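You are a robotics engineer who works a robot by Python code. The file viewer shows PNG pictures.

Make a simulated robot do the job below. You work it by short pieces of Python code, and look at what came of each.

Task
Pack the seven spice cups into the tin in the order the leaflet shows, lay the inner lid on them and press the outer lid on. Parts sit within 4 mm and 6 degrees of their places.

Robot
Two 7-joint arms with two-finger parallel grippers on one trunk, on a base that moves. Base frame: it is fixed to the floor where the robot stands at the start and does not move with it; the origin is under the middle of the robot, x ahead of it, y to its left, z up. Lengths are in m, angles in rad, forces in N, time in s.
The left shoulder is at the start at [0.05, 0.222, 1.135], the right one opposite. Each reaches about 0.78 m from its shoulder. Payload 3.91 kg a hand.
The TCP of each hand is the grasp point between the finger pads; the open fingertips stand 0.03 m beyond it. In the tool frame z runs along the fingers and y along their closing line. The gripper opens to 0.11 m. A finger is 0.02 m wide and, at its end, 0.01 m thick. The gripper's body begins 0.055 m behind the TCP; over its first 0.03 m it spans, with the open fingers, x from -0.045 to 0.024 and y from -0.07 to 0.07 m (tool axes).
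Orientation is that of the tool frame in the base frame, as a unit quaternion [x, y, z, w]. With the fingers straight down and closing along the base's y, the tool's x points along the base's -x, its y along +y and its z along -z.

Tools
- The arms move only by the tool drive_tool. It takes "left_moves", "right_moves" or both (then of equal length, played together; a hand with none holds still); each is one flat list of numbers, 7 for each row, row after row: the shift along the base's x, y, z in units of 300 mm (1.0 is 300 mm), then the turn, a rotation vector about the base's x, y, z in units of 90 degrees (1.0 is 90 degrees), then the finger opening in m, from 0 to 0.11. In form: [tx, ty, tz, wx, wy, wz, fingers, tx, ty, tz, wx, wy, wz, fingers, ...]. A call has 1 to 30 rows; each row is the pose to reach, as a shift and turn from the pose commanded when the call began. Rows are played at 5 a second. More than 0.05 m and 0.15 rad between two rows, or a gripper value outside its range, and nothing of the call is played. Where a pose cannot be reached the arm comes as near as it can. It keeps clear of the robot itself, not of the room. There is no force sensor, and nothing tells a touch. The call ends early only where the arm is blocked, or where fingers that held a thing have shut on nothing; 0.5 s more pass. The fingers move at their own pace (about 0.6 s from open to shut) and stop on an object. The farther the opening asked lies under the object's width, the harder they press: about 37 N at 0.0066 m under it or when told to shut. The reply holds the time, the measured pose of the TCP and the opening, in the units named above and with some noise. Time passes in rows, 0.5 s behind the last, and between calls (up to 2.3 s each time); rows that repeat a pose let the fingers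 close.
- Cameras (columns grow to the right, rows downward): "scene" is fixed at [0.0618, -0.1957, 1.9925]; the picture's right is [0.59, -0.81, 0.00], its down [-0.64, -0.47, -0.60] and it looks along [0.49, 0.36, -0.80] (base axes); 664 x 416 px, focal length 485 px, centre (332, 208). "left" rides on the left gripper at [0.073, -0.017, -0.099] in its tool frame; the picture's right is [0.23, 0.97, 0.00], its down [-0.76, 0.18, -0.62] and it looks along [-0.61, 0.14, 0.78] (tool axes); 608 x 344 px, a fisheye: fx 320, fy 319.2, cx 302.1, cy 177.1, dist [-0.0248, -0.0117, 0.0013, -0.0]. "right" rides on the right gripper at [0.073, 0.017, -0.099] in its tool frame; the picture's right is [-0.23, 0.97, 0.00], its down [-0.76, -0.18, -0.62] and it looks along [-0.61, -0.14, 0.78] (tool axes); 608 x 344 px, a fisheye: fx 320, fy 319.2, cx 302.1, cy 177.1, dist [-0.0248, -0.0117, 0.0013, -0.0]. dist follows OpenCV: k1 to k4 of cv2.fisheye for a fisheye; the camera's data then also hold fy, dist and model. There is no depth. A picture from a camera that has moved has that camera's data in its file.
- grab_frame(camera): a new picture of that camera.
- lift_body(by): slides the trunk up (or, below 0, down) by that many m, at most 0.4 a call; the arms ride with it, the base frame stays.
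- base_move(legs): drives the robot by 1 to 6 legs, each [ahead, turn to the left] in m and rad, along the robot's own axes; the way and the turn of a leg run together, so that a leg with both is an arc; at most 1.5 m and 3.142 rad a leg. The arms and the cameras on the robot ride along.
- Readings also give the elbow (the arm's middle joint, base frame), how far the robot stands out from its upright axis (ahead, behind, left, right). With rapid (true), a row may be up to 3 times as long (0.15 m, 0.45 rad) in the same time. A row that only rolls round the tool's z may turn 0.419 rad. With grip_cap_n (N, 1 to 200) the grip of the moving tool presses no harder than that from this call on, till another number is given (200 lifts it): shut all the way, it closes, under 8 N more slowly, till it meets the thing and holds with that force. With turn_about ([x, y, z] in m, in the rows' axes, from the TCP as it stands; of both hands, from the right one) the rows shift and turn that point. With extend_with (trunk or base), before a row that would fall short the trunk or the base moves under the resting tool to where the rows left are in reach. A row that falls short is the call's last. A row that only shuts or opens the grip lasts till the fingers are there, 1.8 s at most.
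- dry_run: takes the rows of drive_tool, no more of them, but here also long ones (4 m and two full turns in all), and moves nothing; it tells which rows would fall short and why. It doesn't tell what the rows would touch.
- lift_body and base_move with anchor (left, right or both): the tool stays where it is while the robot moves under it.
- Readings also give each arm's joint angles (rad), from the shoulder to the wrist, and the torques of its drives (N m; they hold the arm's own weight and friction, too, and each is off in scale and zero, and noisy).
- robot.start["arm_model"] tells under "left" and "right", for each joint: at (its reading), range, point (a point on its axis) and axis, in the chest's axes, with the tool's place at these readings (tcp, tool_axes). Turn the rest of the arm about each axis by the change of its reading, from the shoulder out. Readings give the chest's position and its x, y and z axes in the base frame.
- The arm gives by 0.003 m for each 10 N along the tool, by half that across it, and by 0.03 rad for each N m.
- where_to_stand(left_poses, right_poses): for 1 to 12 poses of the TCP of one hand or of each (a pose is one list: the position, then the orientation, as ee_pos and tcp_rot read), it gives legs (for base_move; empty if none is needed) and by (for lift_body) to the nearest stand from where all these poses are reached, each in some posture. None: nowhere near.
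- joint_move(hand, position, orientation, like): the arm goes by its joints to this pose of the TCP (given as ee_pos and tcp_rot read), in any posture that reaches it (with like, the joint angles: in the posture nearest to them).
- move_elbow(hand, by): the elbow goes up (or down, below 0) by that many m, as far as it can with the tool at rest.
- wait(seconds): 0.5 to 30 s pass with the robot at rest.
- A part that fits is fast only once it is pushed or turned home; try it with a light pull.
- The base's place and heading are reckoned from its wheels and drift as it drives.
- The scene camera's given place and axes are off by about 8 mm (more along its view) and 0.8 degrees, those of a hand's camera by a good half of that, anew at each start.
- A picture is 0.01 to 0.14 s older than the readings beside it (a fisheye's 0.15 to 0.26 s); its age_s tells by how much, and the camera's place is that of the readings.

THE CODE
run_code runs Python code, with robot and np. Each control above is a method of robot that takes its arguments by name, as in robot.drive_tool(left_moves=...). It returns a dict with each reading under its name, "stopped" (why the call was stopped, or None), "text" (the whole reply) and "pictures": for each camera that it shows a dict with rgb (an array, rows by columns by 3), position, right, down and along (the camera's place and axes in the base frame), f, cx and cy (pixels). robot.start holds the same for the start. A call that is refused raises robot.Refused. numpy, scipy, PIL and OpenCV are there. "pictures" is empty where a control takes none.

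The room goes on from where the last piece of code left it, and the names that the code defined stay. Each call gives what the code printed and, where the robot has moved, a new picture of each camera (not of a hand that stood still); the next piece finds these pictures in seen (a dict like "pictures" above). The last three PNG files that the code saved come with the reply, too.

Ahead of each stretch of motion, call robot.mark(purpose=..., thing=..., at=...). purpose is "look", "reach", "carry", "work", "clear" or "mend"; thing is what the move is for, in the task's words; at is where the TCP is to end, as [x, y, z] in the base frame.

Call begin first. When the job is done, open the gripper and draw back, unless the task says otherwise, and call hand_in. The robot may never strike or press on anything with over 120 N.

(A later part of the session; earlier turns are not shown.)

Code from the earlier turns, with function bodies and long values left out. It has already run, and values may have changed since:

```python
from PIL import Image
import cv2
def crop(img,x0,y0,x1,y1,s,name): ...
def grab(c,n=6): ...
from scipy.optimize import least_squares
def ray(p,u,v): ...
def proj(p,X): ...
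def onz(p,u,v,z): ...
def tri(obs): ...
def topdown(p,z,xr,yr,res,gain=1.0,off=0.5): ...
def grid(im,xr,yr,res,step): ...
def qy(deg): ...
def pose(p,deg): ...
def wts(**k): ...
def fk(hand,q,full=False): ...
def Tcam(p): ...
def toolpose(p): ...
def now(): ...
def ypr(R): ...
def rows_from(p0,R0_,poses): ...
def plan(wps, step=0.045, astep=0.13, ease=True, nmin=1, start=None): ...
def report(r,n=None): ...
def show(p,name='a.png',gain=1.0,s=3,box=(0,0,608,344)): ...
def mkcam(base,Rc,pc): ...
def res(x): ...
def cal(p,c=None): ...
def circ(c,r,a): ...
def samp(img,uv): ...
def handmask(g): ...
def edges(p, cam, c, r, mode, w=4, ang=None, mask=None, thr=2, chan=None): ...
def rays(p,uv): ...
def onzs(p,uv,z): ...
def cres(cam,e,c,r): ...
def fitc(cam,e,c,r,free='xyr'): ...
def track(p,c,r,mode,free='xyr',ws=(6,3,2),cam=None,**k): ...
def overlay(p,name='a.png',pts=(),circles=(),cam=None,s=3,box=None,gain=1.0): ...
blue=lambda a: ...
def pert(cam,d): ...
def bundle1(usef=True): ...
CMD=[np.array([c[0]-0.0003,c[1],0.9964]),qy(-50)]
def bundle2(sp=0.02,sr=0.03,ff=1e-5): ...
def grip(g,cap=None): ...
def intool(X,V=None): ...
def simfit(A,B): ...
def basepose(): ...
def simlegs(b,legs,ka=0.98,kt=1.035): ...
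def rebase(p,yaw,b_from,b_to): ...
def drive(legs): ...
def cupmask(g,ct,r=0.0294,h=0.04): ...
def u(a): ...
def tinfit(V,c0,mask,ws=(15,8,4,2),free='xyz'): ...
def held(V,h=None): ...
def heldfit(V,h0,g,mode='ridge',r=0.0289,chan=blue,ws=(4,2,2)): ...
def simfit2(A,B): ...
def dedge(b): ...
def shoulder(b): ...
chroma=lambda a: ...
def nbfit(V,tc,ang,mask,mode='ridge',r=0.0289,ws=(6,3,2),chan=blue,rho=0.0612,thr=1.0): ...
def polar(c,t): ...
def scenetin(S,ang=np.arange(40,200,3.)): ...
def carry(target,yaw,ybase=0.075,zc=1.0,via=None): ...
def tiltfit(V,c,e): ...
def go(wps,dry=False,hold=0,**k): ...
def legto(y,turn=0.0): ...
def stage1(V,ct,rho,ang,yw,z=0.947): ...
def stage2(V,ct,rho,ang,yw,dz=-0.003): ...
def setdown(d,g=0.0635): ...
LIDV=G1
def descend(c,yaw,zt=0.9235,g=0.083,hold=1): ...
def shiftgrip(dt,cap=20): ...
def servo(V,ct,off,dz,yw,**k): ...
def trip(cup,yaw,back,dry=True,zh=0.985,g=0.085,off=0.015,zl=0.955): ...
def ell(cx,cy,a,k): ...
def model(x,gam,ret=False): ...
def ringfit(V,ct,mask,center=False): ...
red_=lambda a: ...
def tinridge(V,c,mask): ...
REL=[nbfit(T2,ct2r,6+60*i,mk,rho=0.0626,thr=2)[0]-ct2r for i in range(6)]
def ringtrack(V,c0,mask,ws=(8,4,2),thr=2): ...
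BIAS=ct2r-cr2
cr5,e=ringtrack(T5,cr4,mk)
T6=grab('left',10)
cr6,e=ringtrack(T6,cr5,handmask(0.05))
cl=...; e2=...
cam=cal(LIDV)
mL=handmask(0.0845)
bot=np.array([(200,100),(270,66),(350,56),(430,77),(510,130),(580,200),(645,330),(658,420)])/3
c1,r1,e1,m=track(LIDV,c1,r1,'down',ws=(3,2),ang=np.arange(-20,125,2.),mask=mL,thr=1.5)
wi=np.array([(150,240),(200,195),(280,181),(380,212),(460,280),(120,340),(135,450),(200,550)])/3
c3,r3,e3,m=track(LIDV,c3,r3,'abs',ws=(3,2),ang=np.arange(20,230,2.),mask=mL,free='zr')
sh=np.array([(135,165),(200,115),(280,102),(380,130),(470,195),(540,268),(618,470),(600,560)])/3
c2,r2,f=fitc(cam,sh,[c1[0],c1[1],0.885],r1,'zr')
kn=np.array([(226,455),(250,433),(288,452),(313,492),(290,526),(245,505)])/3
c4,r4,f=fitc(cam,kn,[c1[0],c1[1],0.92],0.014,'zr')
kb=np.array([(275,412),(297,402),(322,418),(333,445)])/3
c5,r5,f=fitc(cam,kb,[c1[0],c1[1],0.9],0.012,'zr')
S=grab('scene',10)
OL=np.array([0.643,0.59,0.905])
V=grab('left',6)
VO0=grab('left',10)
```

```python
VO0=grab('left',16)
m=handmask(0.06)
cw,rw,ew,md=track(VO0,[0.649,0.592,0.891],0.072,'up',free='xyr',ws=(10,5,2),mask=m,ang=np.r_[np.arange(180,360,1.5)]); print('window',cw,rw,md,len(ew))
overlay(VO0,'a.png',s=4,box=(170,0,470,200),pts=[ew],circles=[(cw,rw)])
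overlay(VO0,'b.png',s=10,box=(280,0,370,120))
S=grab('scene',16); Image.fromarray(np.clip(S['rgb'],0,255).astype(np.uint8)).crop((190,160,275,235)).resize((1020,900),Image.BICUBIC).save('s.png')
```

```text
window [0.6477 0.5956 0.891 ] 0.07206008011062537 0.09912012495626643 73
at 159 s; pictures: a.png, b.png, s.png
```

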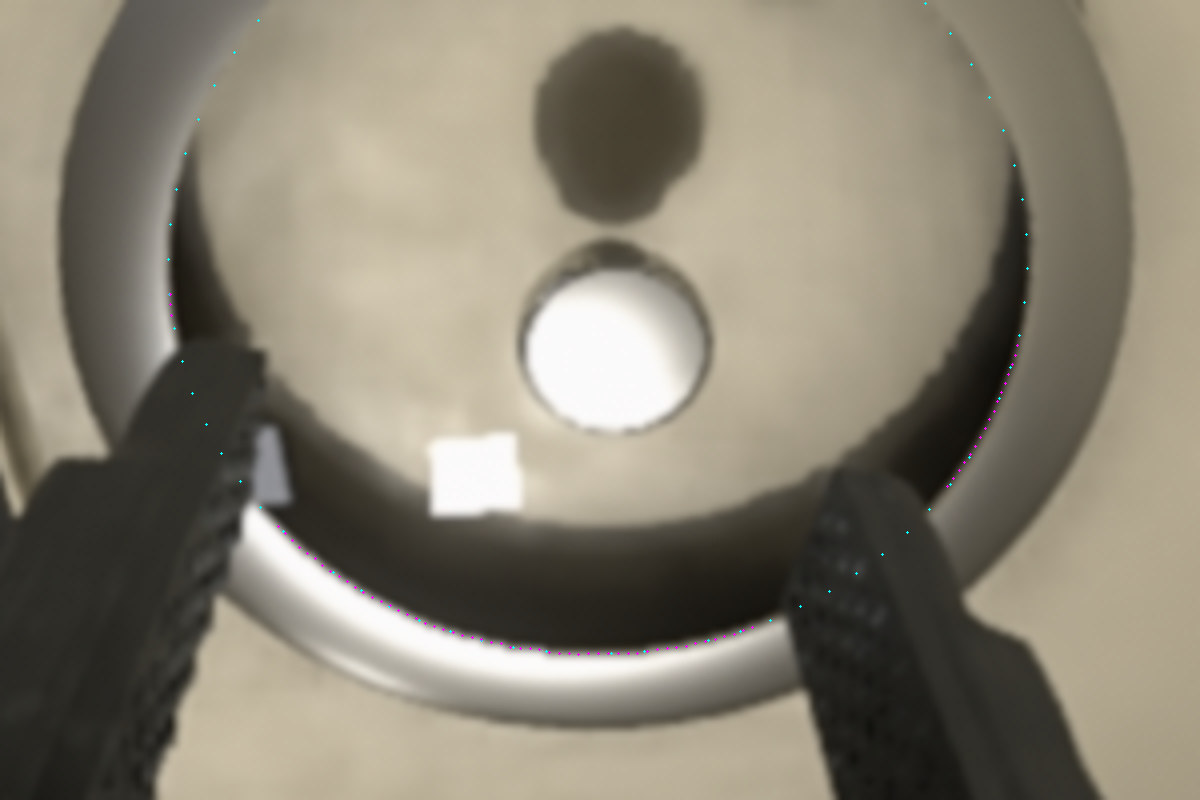

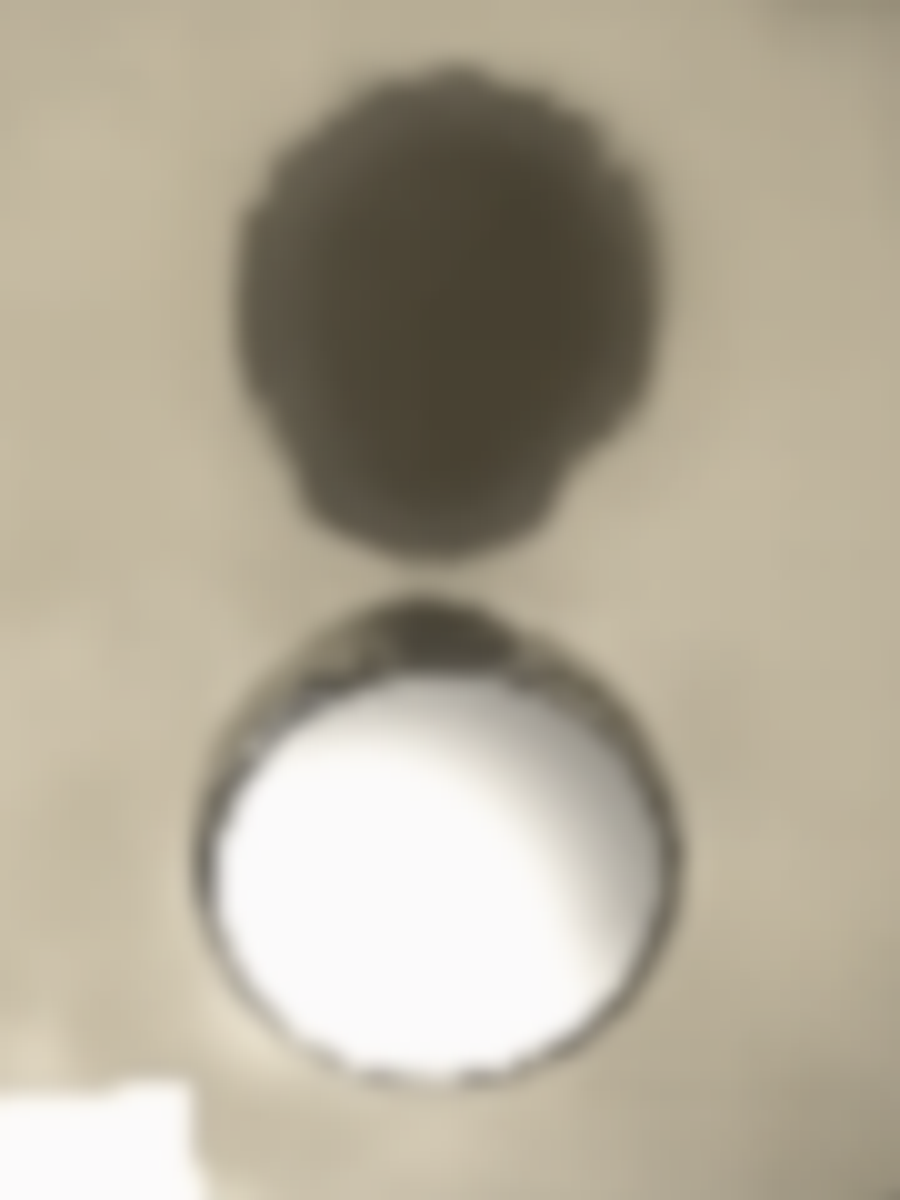

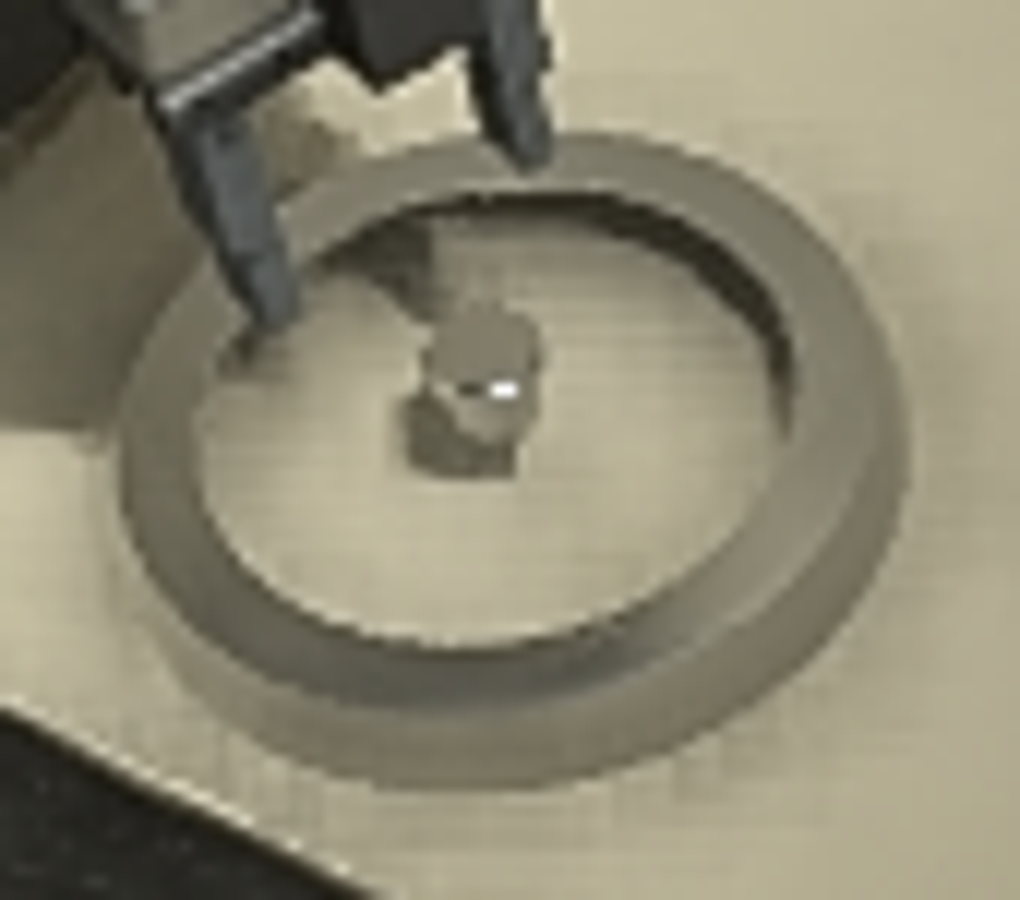

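```python
def lidfit(V,cw0,g,rw0=0.072,kz=0.02,free='xyr'):
    m=handmask(g); cam=cal(V)
    cw,rw,ew,md=track(V,cw0,rw0,'up',free=free,ws=(12,6,3,2),mask=m,ang=np.arange(150,370,1.5)); print('window',cw,round(rw,4),round(md,2),len(ew))
    ck,rk,ek,md=track(V,cw+[0,0,kz],0.0135,'down',free='xyr',ws=(6,3,2),mask=m,ang=np.arange(0,360,4.)); 
    ck2,rk2,f=fitc(cam,ek,cw+[0,0,kz],0.0135,'zr'); print('knob',ck,round(rk,4),round(md,2),len(ek),'coax',ck2,round(rk2,4),np.median(abs(f)).round(2))
    co,ro,eo,md=track(V,cw-[0,0,0.008],0.096,'up',free='xyr',ws=(8,3,2),mask=m,ang=np.arange(150,370,1.5))
    co2,ro2,f=fitc(cam,eo,cw-[0,0,0.008],0.096,'zr'); print('outer',co,round(ro,4),round(md,2),len(eo),'coax',co2,round(ro2,4),np.median(abs(f)).round(2))
    return cw,rw,ew,ek,eo
F0=lidfit(VO0,cw,0.06)
overlay(VO0,'a.png',s=4,box=(170,0,470,200),pts=F0[2:])
```

```text
window [0.6478 0.5956 0.891 ] 0.0721 0.1 97
knob [0.6484 0.5945 0.911 ] 0.0131 0.11 90 coax [0.6478 0.5956 0.914 ] 0.0128 0.41
outer [0.6485 0.5933 0.883 ] 0.0955 0.11 98 coax [0.6478 0.5956 0.89  ] 0.0921 0.21
at 159 s; pictures: a.png
```

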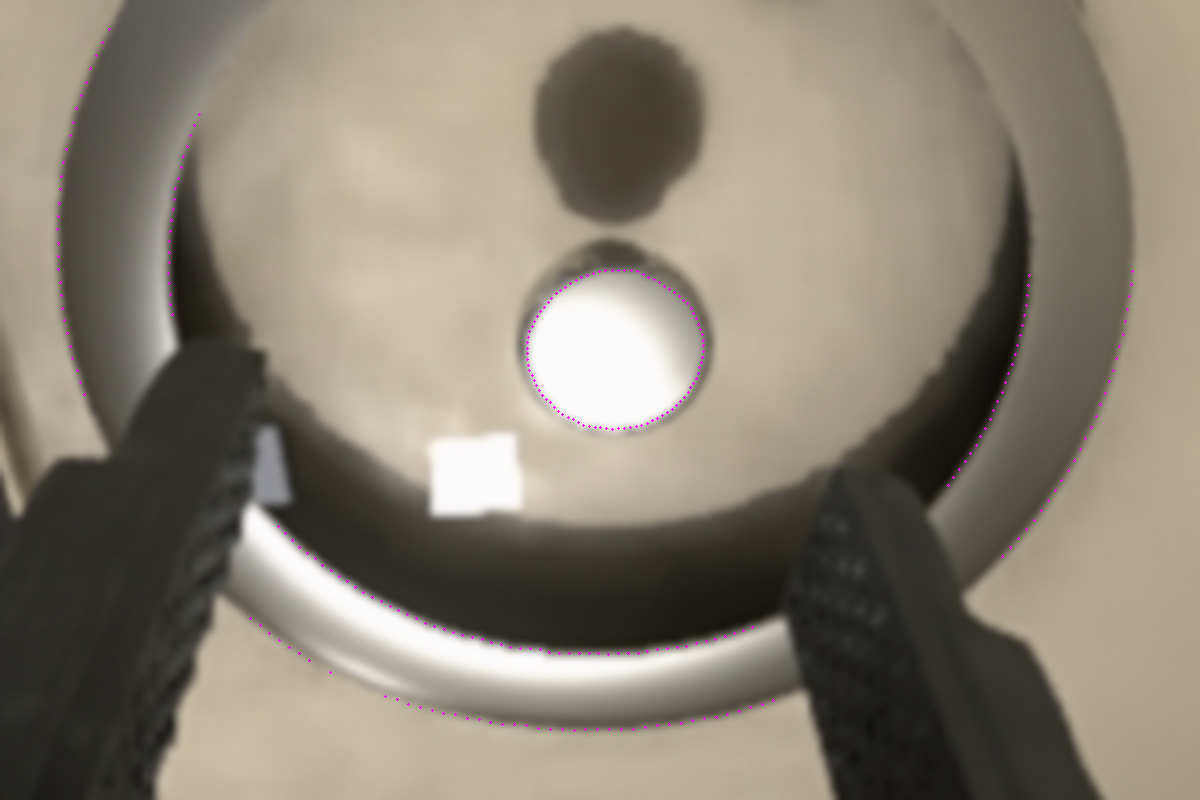

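```python
p,R=now(); t=np.array([0.6478,0.5945,0])+(CMD[0]-p)*[1,1,0]; t[2]=0.950
go([(CMD[0]+(t-CMD[0])*[0.85,0.85,0.5],-100,0.06),(t,-100,0.06)],step=0.03,hold=1)
VO1=grab('left',16)
F1=lidfit(VO1,cw,0.06)
overlay(VO1,'a.png',s=3,box=(120,0,520,260),pts=F1[2:])
```

```text
rows 3 stopped None t 160.9 pos [0.6484 0.5933 0.951 ] read [0.6487, 0.5939, 0.9503] ypr [-100.13   -0.15   -0.07] grip 0.0607
  q [0.925, 2.086, -1.187, 1.965, 1.785, -1.279, -0.367] tq [0.86, 7.15, 6.44, -1.97, 0.0, -0.08, 0.0] elbow [0.5771, 0.8655, 1.2195] base [0.0944, 0.7608, -1.47] chest z 1.1367
  cmd [0.6568 0.5914 0.95  ] [-100.    0.    0.]
window [0.6487 0.5964 0.891 ] 0.0717 0.23 96
knob [0.6492 0.5956 0.911 ] 0.013 0.21 87 coax [0.6487 0.5964 0.9129] 0.0127 0.39
outer [0.649  0.5941 0.883 ] 0.096 0.1 101 coax [0.6487 0.5964 0.8891] 0.0922 0.19
at 161 s; pictures: scene, left, a.png
```

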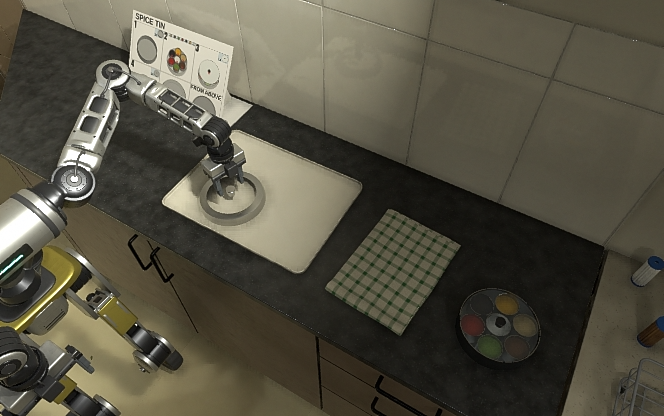

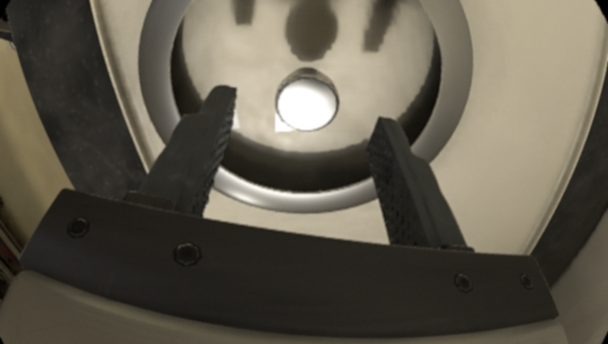

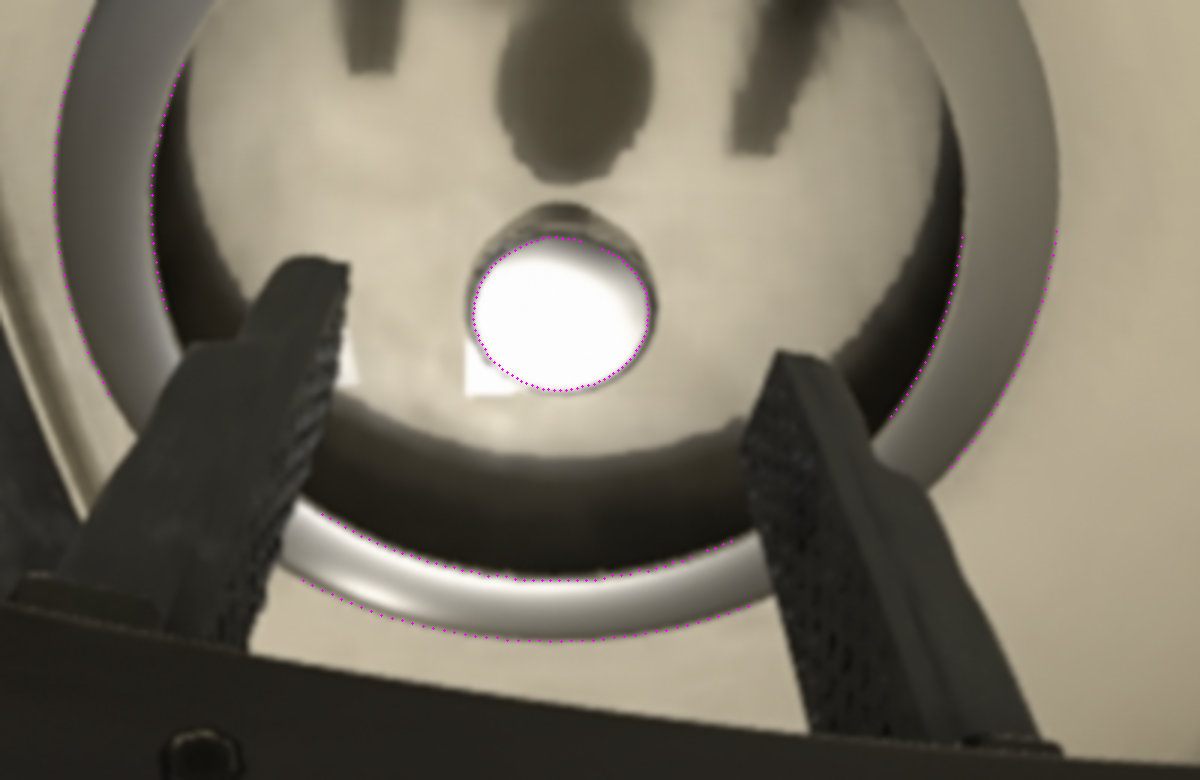

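```python
p,R=toolpose(VO1); d=np.array([0.649,0.5958,0])-p; d[2]=0.926-CMD[0][2]
go([(CMD[0]+d,-100,0.05)],step=0.02,hold=0)
VO2=grab('left',16)
F2=lidfit(VO2,F1[0],0.05)
overlay(VO2,'a.png',s=3,box=(100,0,520,260),pts=F2[2:])
# joint fit over the three views
def multi(k,c0,r0):
    Vs=[(VO0,F0),(VO1,F1),(VO2,F2)]
    def res(x): return np.concatenate([cres(cal(V),F[k],np.array([x[2*i],x[2*i+1],x[6]]),x[7]) for i,(V,F) in enumerate(Vs)])
    s=least_squares(res,list(c0[:2])*3+[c0[2],r0],x_scale=0.001,loss='cauchy',f_scale=0.4); print(s.x,np.median(abs(s.fun))); return s.x
xw=multi(2,F1[0],0.072); xk=multi(3,F1[0]+[0,0,0.02],0.013); xo=multi(4,F1[0],0.094)
for x in (xw,xk,xo): print(intool([x[4],x[5],x[6]],VO2))
```

```text
rows 2 stopped None t 161.7 pos [0.6485 0.5962 0.9276] read [0.6478, 0.5964, 0.9274] ypr [-100.11   -0.22   -0.06] grip 0.0501
  q [0.911, 2.07, -1.255, 1.969, 1.752, -1.201, -0.36] tq [1.24, 7.72, 6.03, -1.31, 0.0, 0.01, 0.02] elbow [0.5795, 0.8601, 1.2179] base [0.0944, 0.7608, -1.47] chest z 1.1367
  cmd [0.6574 0.5939 0.926 ] [-100.    0.    0.]
window [0.6481 0.6    0.891 ] 0.0696 0.2 72
knob [0.6484 0.5998 0.911 ] 0.0135 0.28 49 coax [0.6481 0.6    0.9114] 0.0135 0.31
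outer [0.6483 0.5964 0.883 ] 0.0942 0.1 64 coax [0.6481 0.6    0.8905] 0.089 0.1
[0.6488 0.5906 0.6483 0.5897 0.6485 0.5934 0.8771 0.0773] 0.1527134750065808
[0.6484 0.5947 0.6492 0.5959 0.6484 0.5996 0.9116 0.013 ] 0.14090557666331852
[0.6483 0.5944 0.6489 0.5953 0.6502 0.5975 0.8859 0.0942] 0.14069174497654552
[-0.0025  0.0005  0.0505]
[ 0.0034 -0.0007  0.016 ]
[0.0018 0.0015 0.0417]
at 162 s; pictures: scene, left, a.png
```

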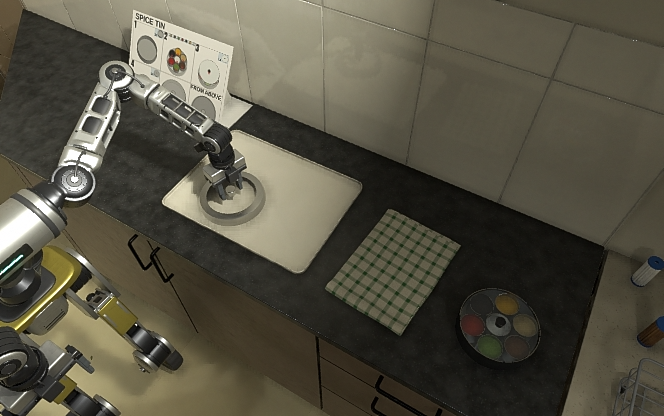

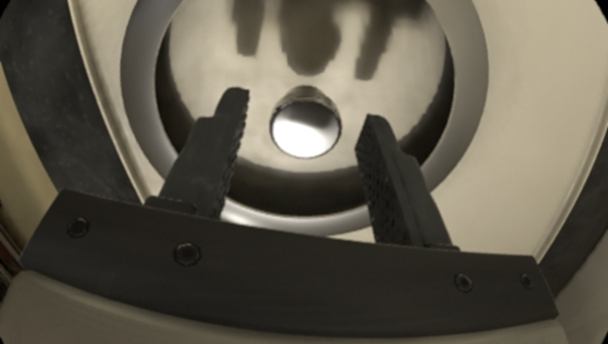

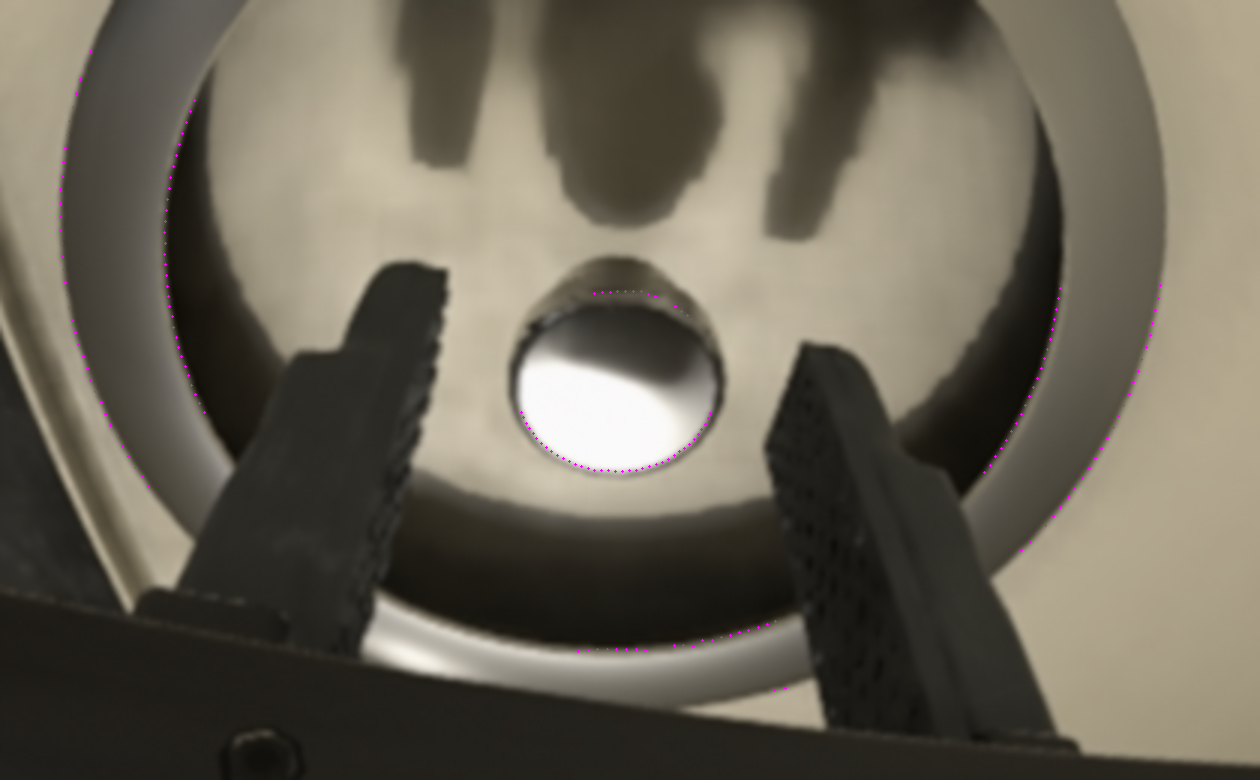

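```python
for V,F in [(VO0,F0),(VO1,F1),(VO2,F2)]:
    cam=cal(V); print('tool',toolpose(V)[0])
    for k,r_ in ((2,0.0725),(4,0.094),(4,0.096)):
        c_,_,f=fitc(cam,F[k],F[0],r_,'xyz'); print('  ',k,r_,c_,intool(c_,V),np.median(abs(f)).round(2))
cam=cal(VO2)
for z in (0.014,0.017,0.02,0.023):
    a=intool(onz(cam,100+510/3,383/3,0.9276-z),VO2); b=intool(onz(cam,100+726/3,383/3,0.9276-z),VO2); print(z,(a+b)/2,np.linalg.norm(a-b))
```

```text
tool [0.6367 0.6023 0.9975]
   2 0.0725 [0.6479 0.5953 0.89  ] [-0.0048  0.0124  0.1075] 0.1
   4 0.094 [0.6483 0.5946 0.8863] [-0.0054  0.013   0.1112] 0.13
   4 0.096 [0.6486 0.593  0.882 ] [-0.0069  0.0136  0.1156] 0.13
tool [0.6484 0.5933 0.951 ]
   2 0.0725 [0.6487 0.5957 0.8892] [ 0.0026 -0.      0.0617] 0.23
   4 0.094 [0.6489 0.5955 0.8863] [0.0024 0.0002 0.0646] 0.1
   4 0.096 [0.649  0.5941 0.883 ] [0.0011 0.0006 0.068 ] 0.1
tool [0.6485 0.5962 0.9276]
   2 0.0725 [0.6483 0.5976 0.8858] [ 0.0016 -0.0005  0.0418] 0.12
   4 0.094 [0.6483 0.5966 0.8833] [ 0.0006 -0.0002  0.0442] 0.1
   4 0.096 [0.6484 0.5952 0.8805] [-0.0008  0.0001  0.0471] 0.1
0.014 [ 0.0056 -0.001   0.0139] 0.027289523201572078
0.017 [ 0.004  -0.0006  0.017 ] 0.02806916395449865
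0.02 [ 0.0023 -0.0002  0.02  ] 0.028848804707425114
0.023 [0.0006 0.0002 0.023 ] 0.029628445460351687
at 162 s; pictures: none, as the robot has not moved
```

```python
r=shiftgrip([0.0012,-0.0003,0.002],cap=40)
VO3=grab('left',16)
F3=lidfit(VO3,np.array([0.6483,0.597,0.888]),0.03,rw0=0.0725,free='xyz')
print(intool(F3[0],VO3))
overlay(VO3,'a.png',s=3,box=(100,0,520,260),pts=F3[2:])
```

```text
rows 2 stopped None t 162.8 pos [0.6478 0.596  0.9268] read [0.6475, 0.5976, 0.9262] ypr [-100.18   -0.13   -0.08] grip 0.029
  q [0.909, 2.072, -1.26, 1.97, 1.752, -1.196, -0.361] tq [1.32, 8.39, 6.16, -1.33, -0.12, 0.06, 0.09] elbow [0.5795, 0.8601, 1.2179] base [0.0944, 0.7607, -1.47] chest z 1.1367
window [0.6475 0.5965 0.8898] 0.0725 0.1 86
knob [0.6481 0.5954 0.9098] 0.0143 0.27 46 coax [0.6475 0.5965 0.9117] 0.014 0.36
outer [0.6477 0.5924 0.8818] 0.0981 0.1 76 coax [0.6475 0.5965 0.8897] 0.0925 0.14
[ 0.0005 -0.0003  0.037 ]
at 163 s; pictures: scene, left, a.png
```

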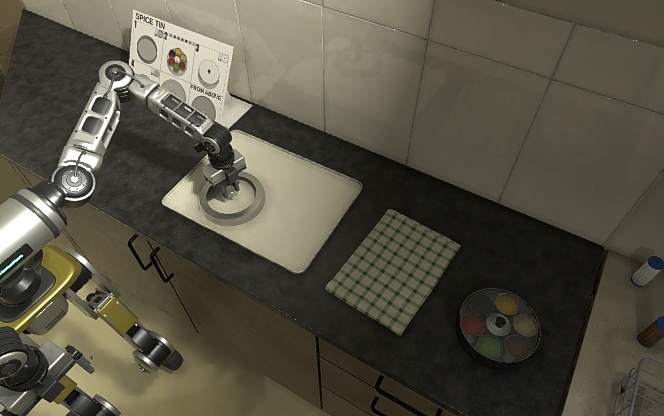

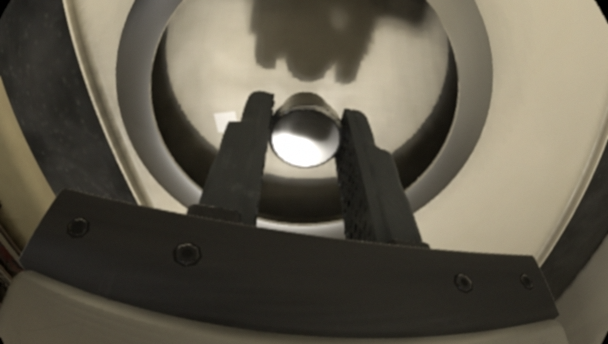

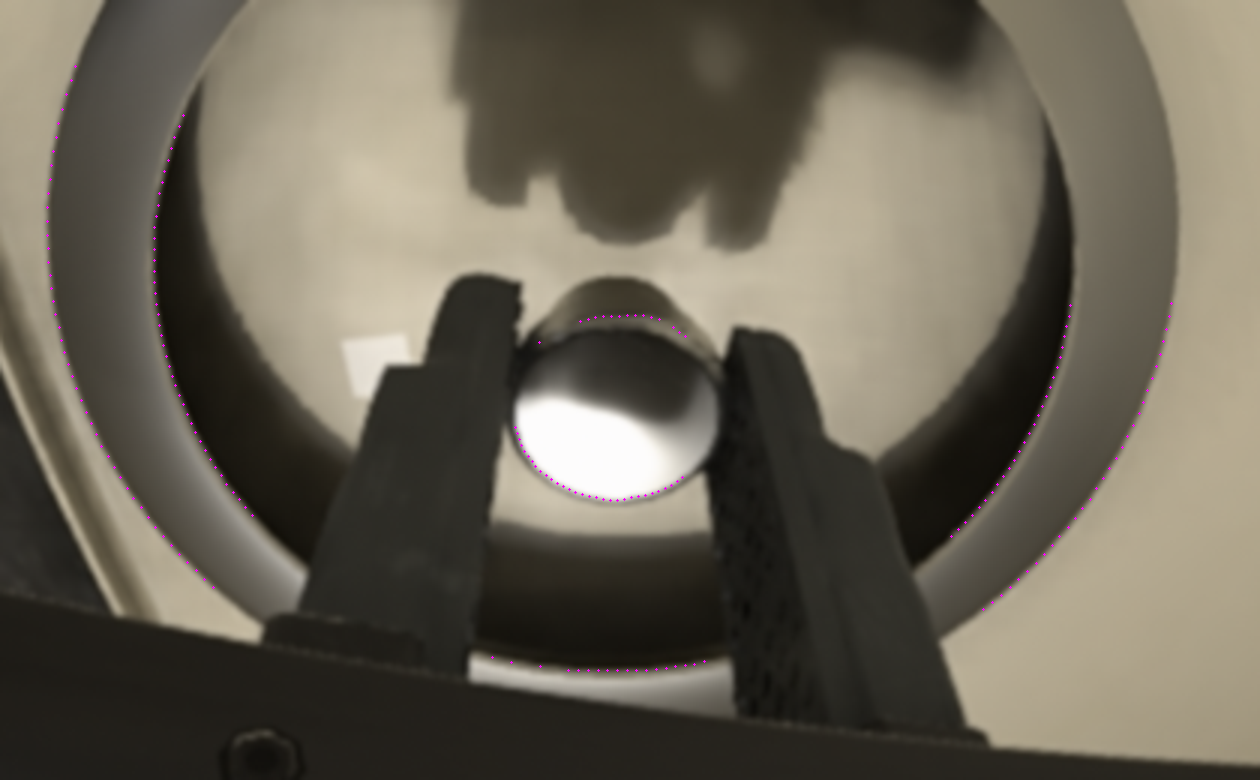

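```python
HC=np.array([0.0002,0,0.063]); ZP=(CMD[0][2],now()[0][2])
robot.mark(purpose='carry',thing='outer lid',at=[0.741,-0.21,0.975])
VO4=carry([0.740,-0.211],-100,ybase=0.095,zc=1.015)
overlay(VO4,'a.png',s=2,gain=1.5)
```

```text
[[0.6690960977574022, -0.005]] [ 0.16    0.0948 -1.4752]
rows 7 stopped None t 164.7 pos [0.6653 0.4621 1.0187] read [0.666, 0.4624, 1.0169] ypr [-100.05   -0.24    0.01] grip 0.029
  q [0.827, 1.522, -0.557, 1.543, 1.531, -1.838, -0.276] tq [6.56, 9.87, 6.77, 0.23, 0.16, 0.07, 0.0] elbow [0.6191, 0.7357, 1.128] base [0.0944, 0.7608, -1.47] chest z 1.1367
  cmd [0.676  0.4579 1.015 ] [-99.7   0.    0. ]
rows None stopped None t 168.5 pos [ 0.7306 -0.1988  1.0171] read [0.7305, -0.1982, 1.0179] ypr [-99.97  -0.18  -0.02] grip 0.029
  q [0.827, 1.524, -0.559, 1.545, 1.532, -1.836, -0.276] tq [6.38, 9.82, 6.93, 0.14, 0.16, 0.1, -0.01] elbow [0.682, 0.077, 1.132] base [0.158, 0.1055, -1.474] chest z 1.1349
  cmd [ 0.7412 -0.203   1.015 ] [-99.62   0.     0.  ] out [0.432, 0.293, 0.6, 0.437]
at 168 s; pictures: scene, right, left, a.png
```

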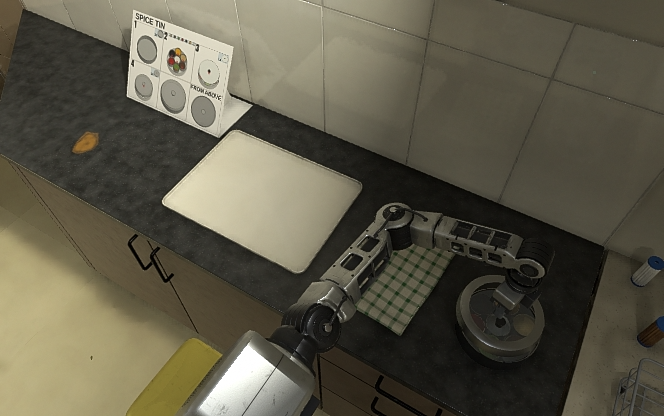

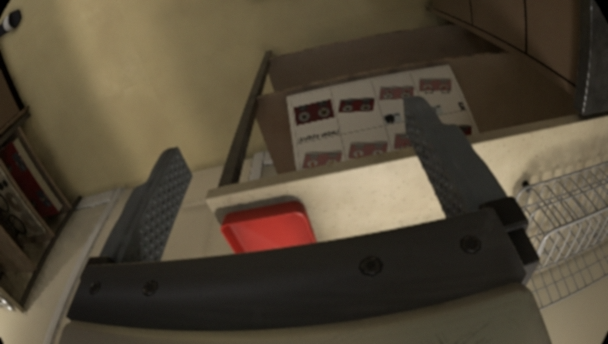

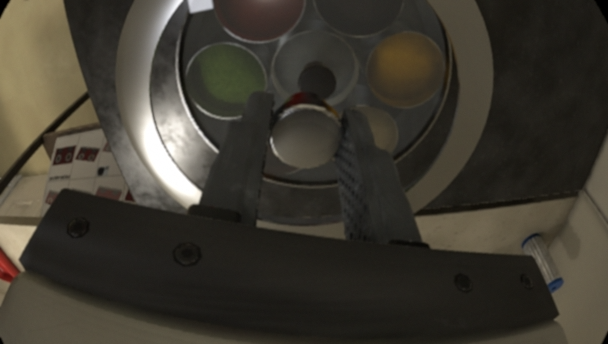

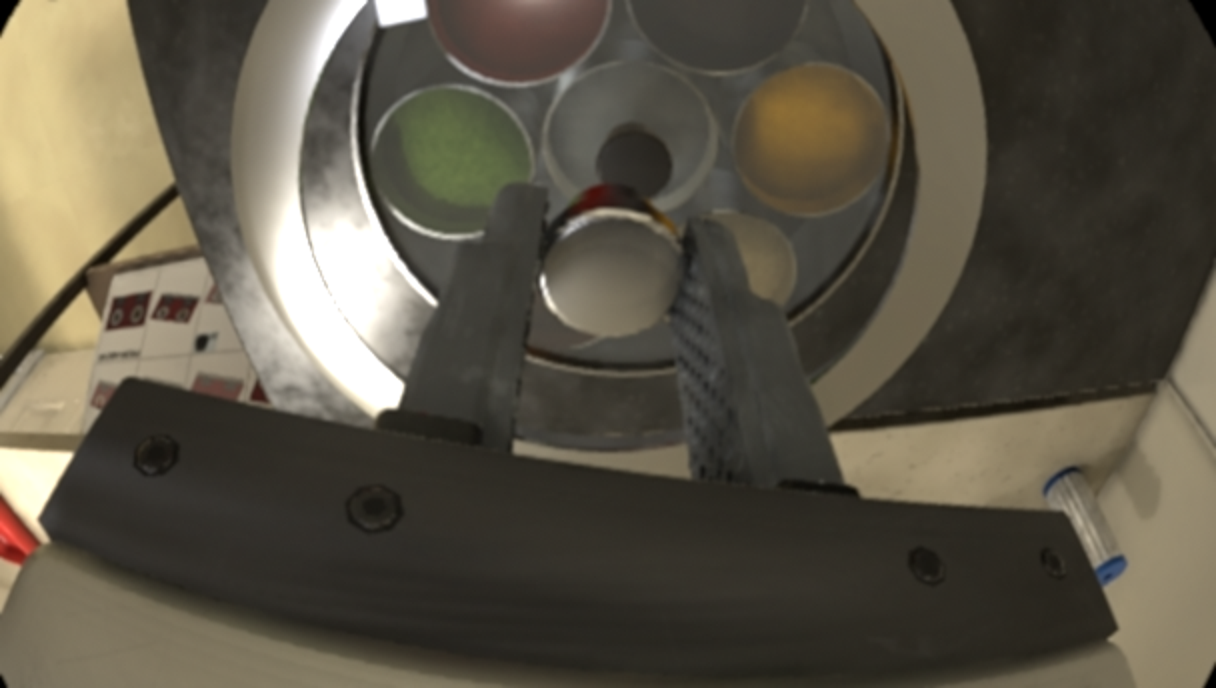

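```python
VO4=grab('left',16)
def winmask(V):
    p,R=toolpose(V); cam=cal(V); a=np.radians(np.arange(0,360,3.))
    X=p+R.apply(np.c_[0.0705*np.cos(a),0.0705*np.sin(a),0.037+0*a])
    m=np.ones((344,608),np.uint8); cv2.fillPoly(m,[proj(cam,X).astype(np.int32)],0)
    cv2.circle(m,(306,135),42,1,-1); cv2.circle(m,(306,118),30,1,-1)
    return m|handmask(0.03)
mk=winmask(VO4)
ct,et=tinfit(VO4,np.array([0.739,-0.21,0.9115]),mk,ws=(10,5,3,2))
print(BIAS,REL[0])
cr,er=ringtrack(VO4,ct-BIAS,mk); print(cr+BIAS)
print('held',held(VO4))
# lid in hand vs. at the pick: outer silhouette
p,R=toolpose(VO4)
co,ro,eo,md=track(VO4,p+R.apply([0.0005,0,0.037]),0.0925,'abs',free='xyz',ws=(5,3,2),mask=handmask(0.03),ang=np.arange(0,360,1.5)); print('lid now',intool(co,VO4),md,len(eo))
c3,_,f=fitc(cal(VO3),F3[4],F3[0],0.0925,'xyz'); print('lid at pick',intool(c3,VO3))
overlay(VO4,'a.png',s=3,box=(100,0,520,260),pts=[et,er,F3[2],F3[4]],gain=1.5)
```

```text
tin [ 0.7381 -0.2071  0.9131] 0.094 0.1 91
[0.     0.0001 0.0003] [ 0.0631  0.0064 -0.0078]
  ring [ 0.7379 -0.2067  0.9123] 0.29 447
[ 0.738  -0.2066  0.9126]
held [ 0.7305 -0.1988  0.9541]
lid now [ 0.0009 -0.0002  0.0367] 0.1128451915190517 92
lid at pick [ 0.0004 -0.0003  0.0372]
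at 168 s; pictures: a.png
```

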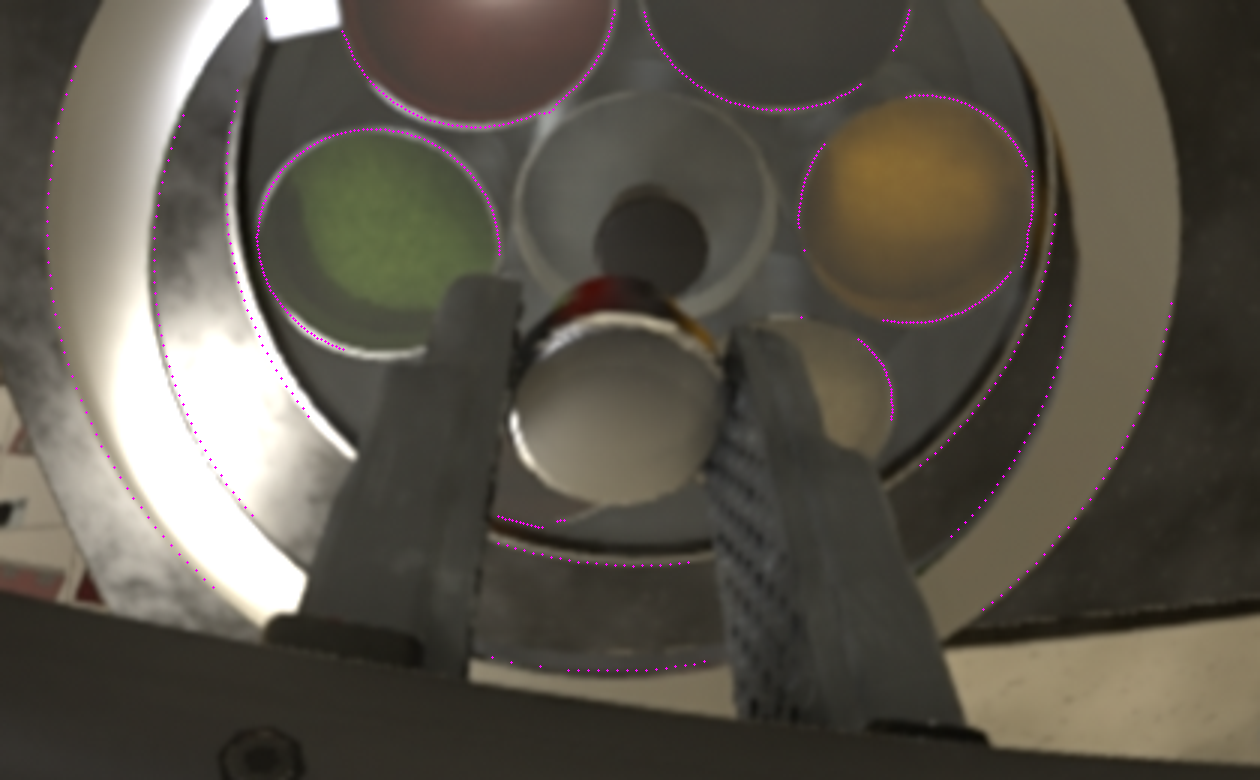

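```python
S0=S
print(scenetin(S0))
S1=grab('scene',24)
def cropS(S,box,name,s=10,gain=1.0): Image.fromarray(np.clip(S['rgb']*gain,0,255).astype(np.uint8)).crop(box).resize(((box[2]-box[0])*s,(box[3]-box[1])*s),Image.BICUBIC).save(name)
cropS(S1,(445,265,555,375),'s.png',gain=2); cropS(S0,(445,265,555,375),'b.png',gain=2)
```

```text
(array([ 0.6838, -0.2328,  0.905 ]), np.float64(0.1), 54)
at 168 s; pictures: s.png, b.png
```

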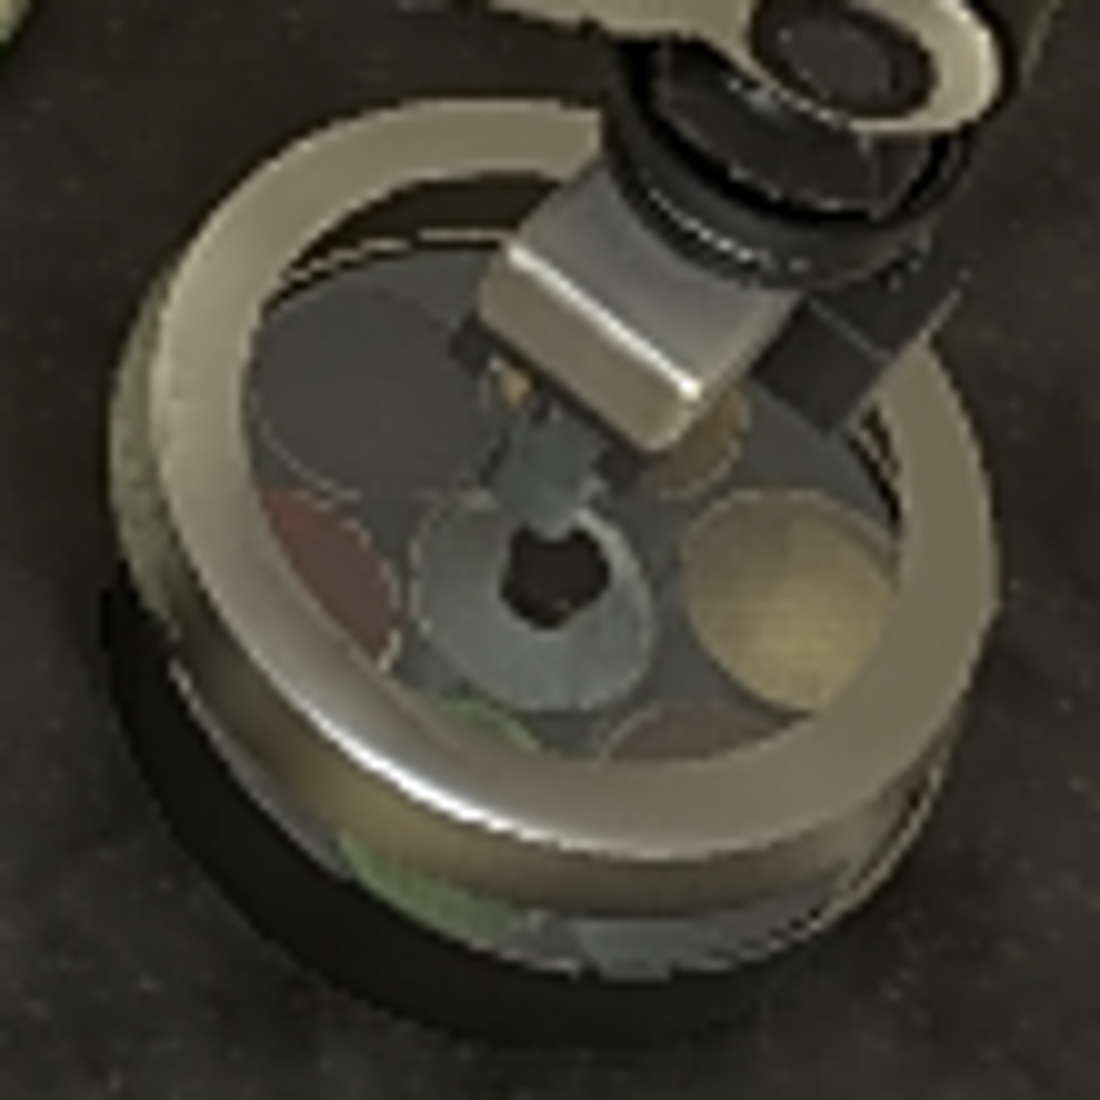

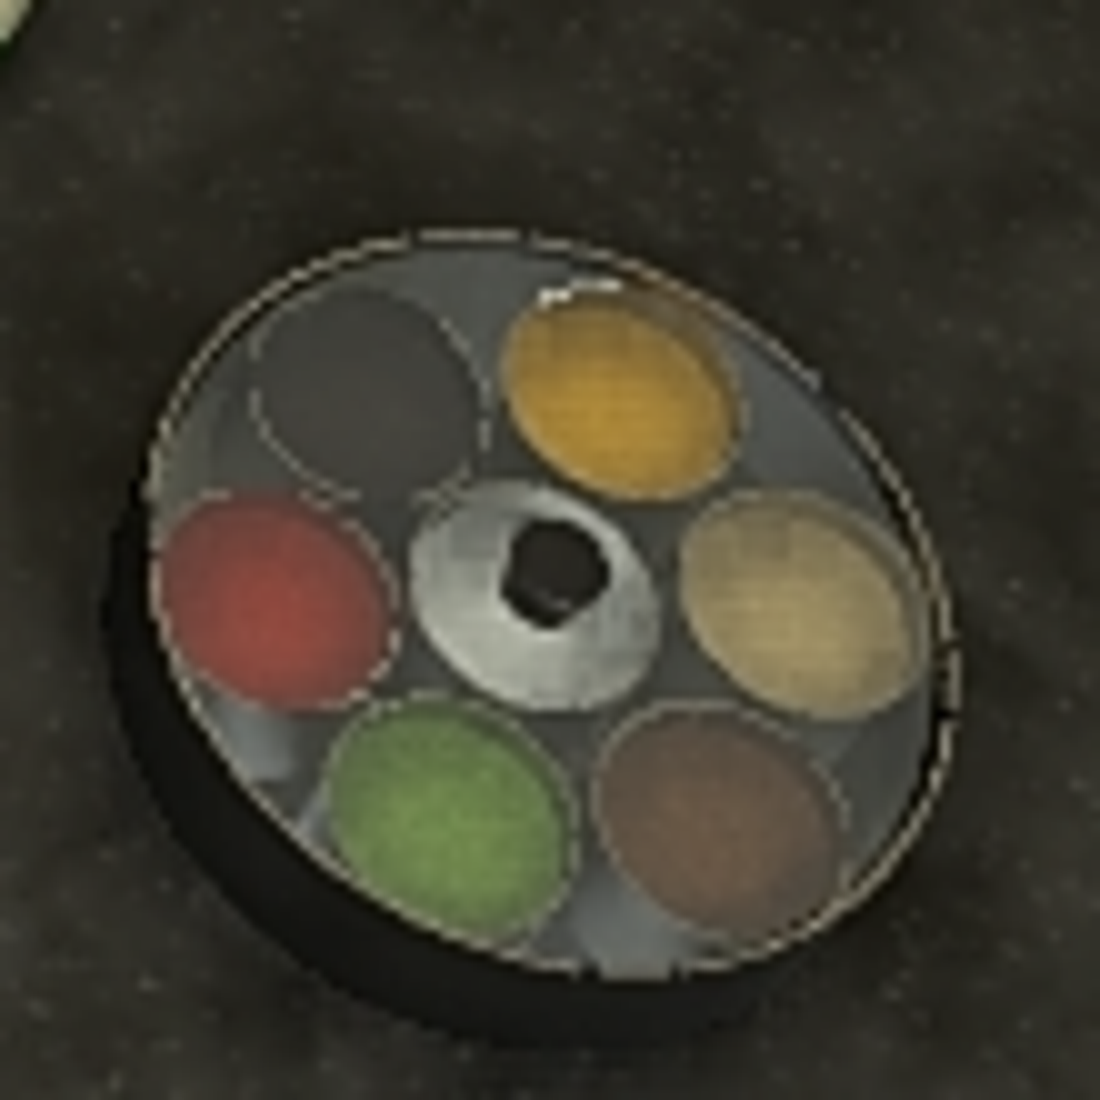

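```python
cs,rs,es,md=track(S0,[0.6838,-0.2328,0.905],0.093,'ridge',free='xyr',cam=S0,ws=(2,1.5),thr=2,ang=np.arange(0,360,2.)); print('tin ridge',cs,rs,md,len(es))
def scenelid(S,c0,show=True):
    m=np.zeros((416,664),np.uint8)
    cw,rw,ew,md=track(S,c0,0.0725,'up',free='xyr',cam=S,ws=(3,2,1.5),thr=4,ang=np.arange(35,310,2.)); print('win',cw,round(rw,4),round(md,2),len(ew))
    co,ro,eo,md=track(S,cw,0.095,'down',free='xyr',cam=S,ws=(2,1.5),thr=4,ang=np.r_[np.arange(25,85,2.),np.arange(130,265,2.),np.arange(275,312,2.)]); print('shoulder',co,round(ro,4),round(md,2),len(eo))
    co2,ro2,f=fitc(S,eo,cw,0.095,'zr'); print('   coax',co2,round(ro2,4))
    cb,rb,eb,md=track(S,cw-[0,0,0.026],0.097,'down',free='zr',cam=S,ws=(2,1.5),thr=3,ang=np.r_[np.arange(95,140,2.),np.arange(215,265,2.)]); print('bottom',cb,round(rb,4),round(md,2),len(eb))
    if show: overlay(S,'s.png',pts=[ew,eo,eb],cam=S,s=10,box=(445,265,555,375),gain=2)
    return cw,co,cb
L1=scenelid(S1,np.array([0.6838-0.0075,-0.2328+0.008,0.9735]))
print('scene off',L1[0]-cs,' hand off',held(VO4)-ct)
```

```text
tin ridge [ 0.6847 -0.2343  0.905 ] 0.0933212755562348 0.10638682012658138 177
win [ 0.6775 -0.2227  0.9735] 0.0729 0.11 113
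shoulder [ 0.6768 -0.2228  0.9735] 0.0934 0.1 117
   coax [ 0.6775 -0.2227  0.9723] 0.0936
bottom [ 0.6775 -0.2227  0.9459] 0.0977 0.09 32
scene off [-0.0072  0.0116  0.0685]  hand off [-0.0076  0.0083  0.041 ]
at 168 s; pictures: s.png
```

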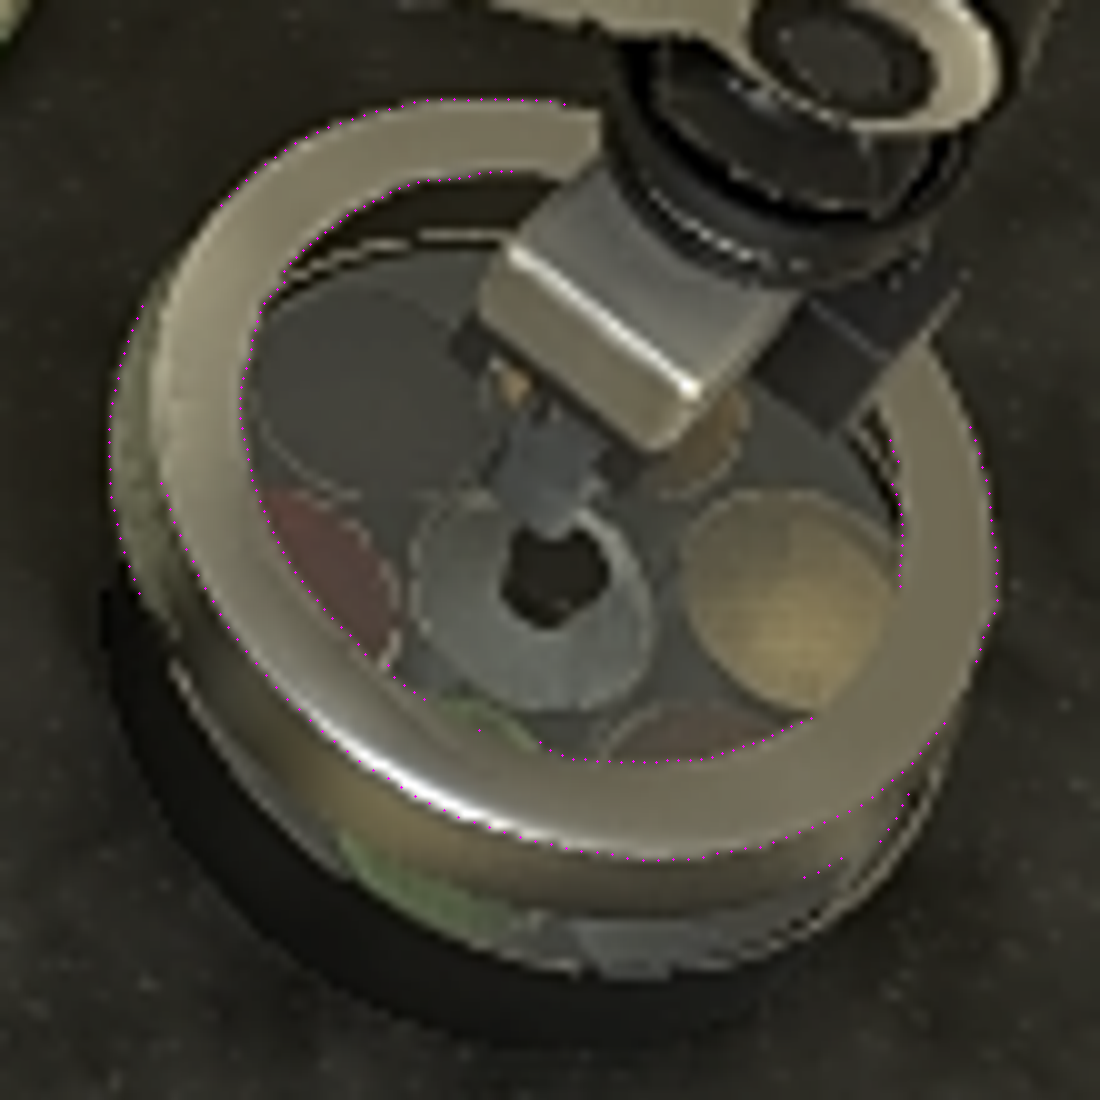

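```python
d=np.array([0.0074,-0.0095,-0.033]); yw=ypr(CMD[1])[0]
go([(CMD[0]+d*[0.9,0.9,0.55],yw,0),(CMD[0]+d,yw,0)],nmin=2,hold=1,step=0.025)
def meas():
    V=grab('left',16); S=grab('scene',20); h=held(V)
    cr,er=ringtrack(V,np.array([h[0],h[1],0.912]),mk,ws=(8,4,2)); print('hand off',h-cr-BIAS)
    L=scenelid(S,np.array([cs[0],cs[1],h[2]+0.026-0.0065]))
    print('scene off',L[0]-cs)
    overlay(V,'a.png',s=3,box=(100,0,520,260),pts=[er,F3[2],F3[4]],gain=1.5)
    return V,S,cr+BIAS,L
VO5,S2,c5,L2=meas()
```

```text
rows 3 stopped None t 169.8 pos [ 0.7378 -0.2103  0.9829] read [0.7391, -0.209, 0.9842] ypr [-99.94  -0.12  -0.11] grip 0.029
  q [0.773, 1.497, -0.592, 1.503, 1.508, -1.749, -0.302] tq [7.64, 9.59, 7.24, 0.07, 0.08, -0.02, -0.01] elbow [0.682, 0.0686, 1.1242] base [0.158, 0.1051, -1.476] chest z 1.1366
  cmd [ 0.7486 -0.2125  0.982 ] [-99.62   0.     0.  ]
  ring [ 0.7375 -0.2102  0.9108] 0.3 302
hand off [ 0.0001 -0.0001  0.0089]
win [ 0.6855 -0.2334  0.9394] 0.0733 0.1 132
shoulder [ 0.6845 -0.2334  0.9394] 0.0935 0.09 117
   coax [ 0.6855 -0.2334  0.9376] 0.0937
bottom [ 0.6855 -0.2334  0.9132] 0.0982 0.24 40
scene off [0.0008 0.0009 0.0344]
at 170 s; pictures: scene, left, s.png, a.png
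```

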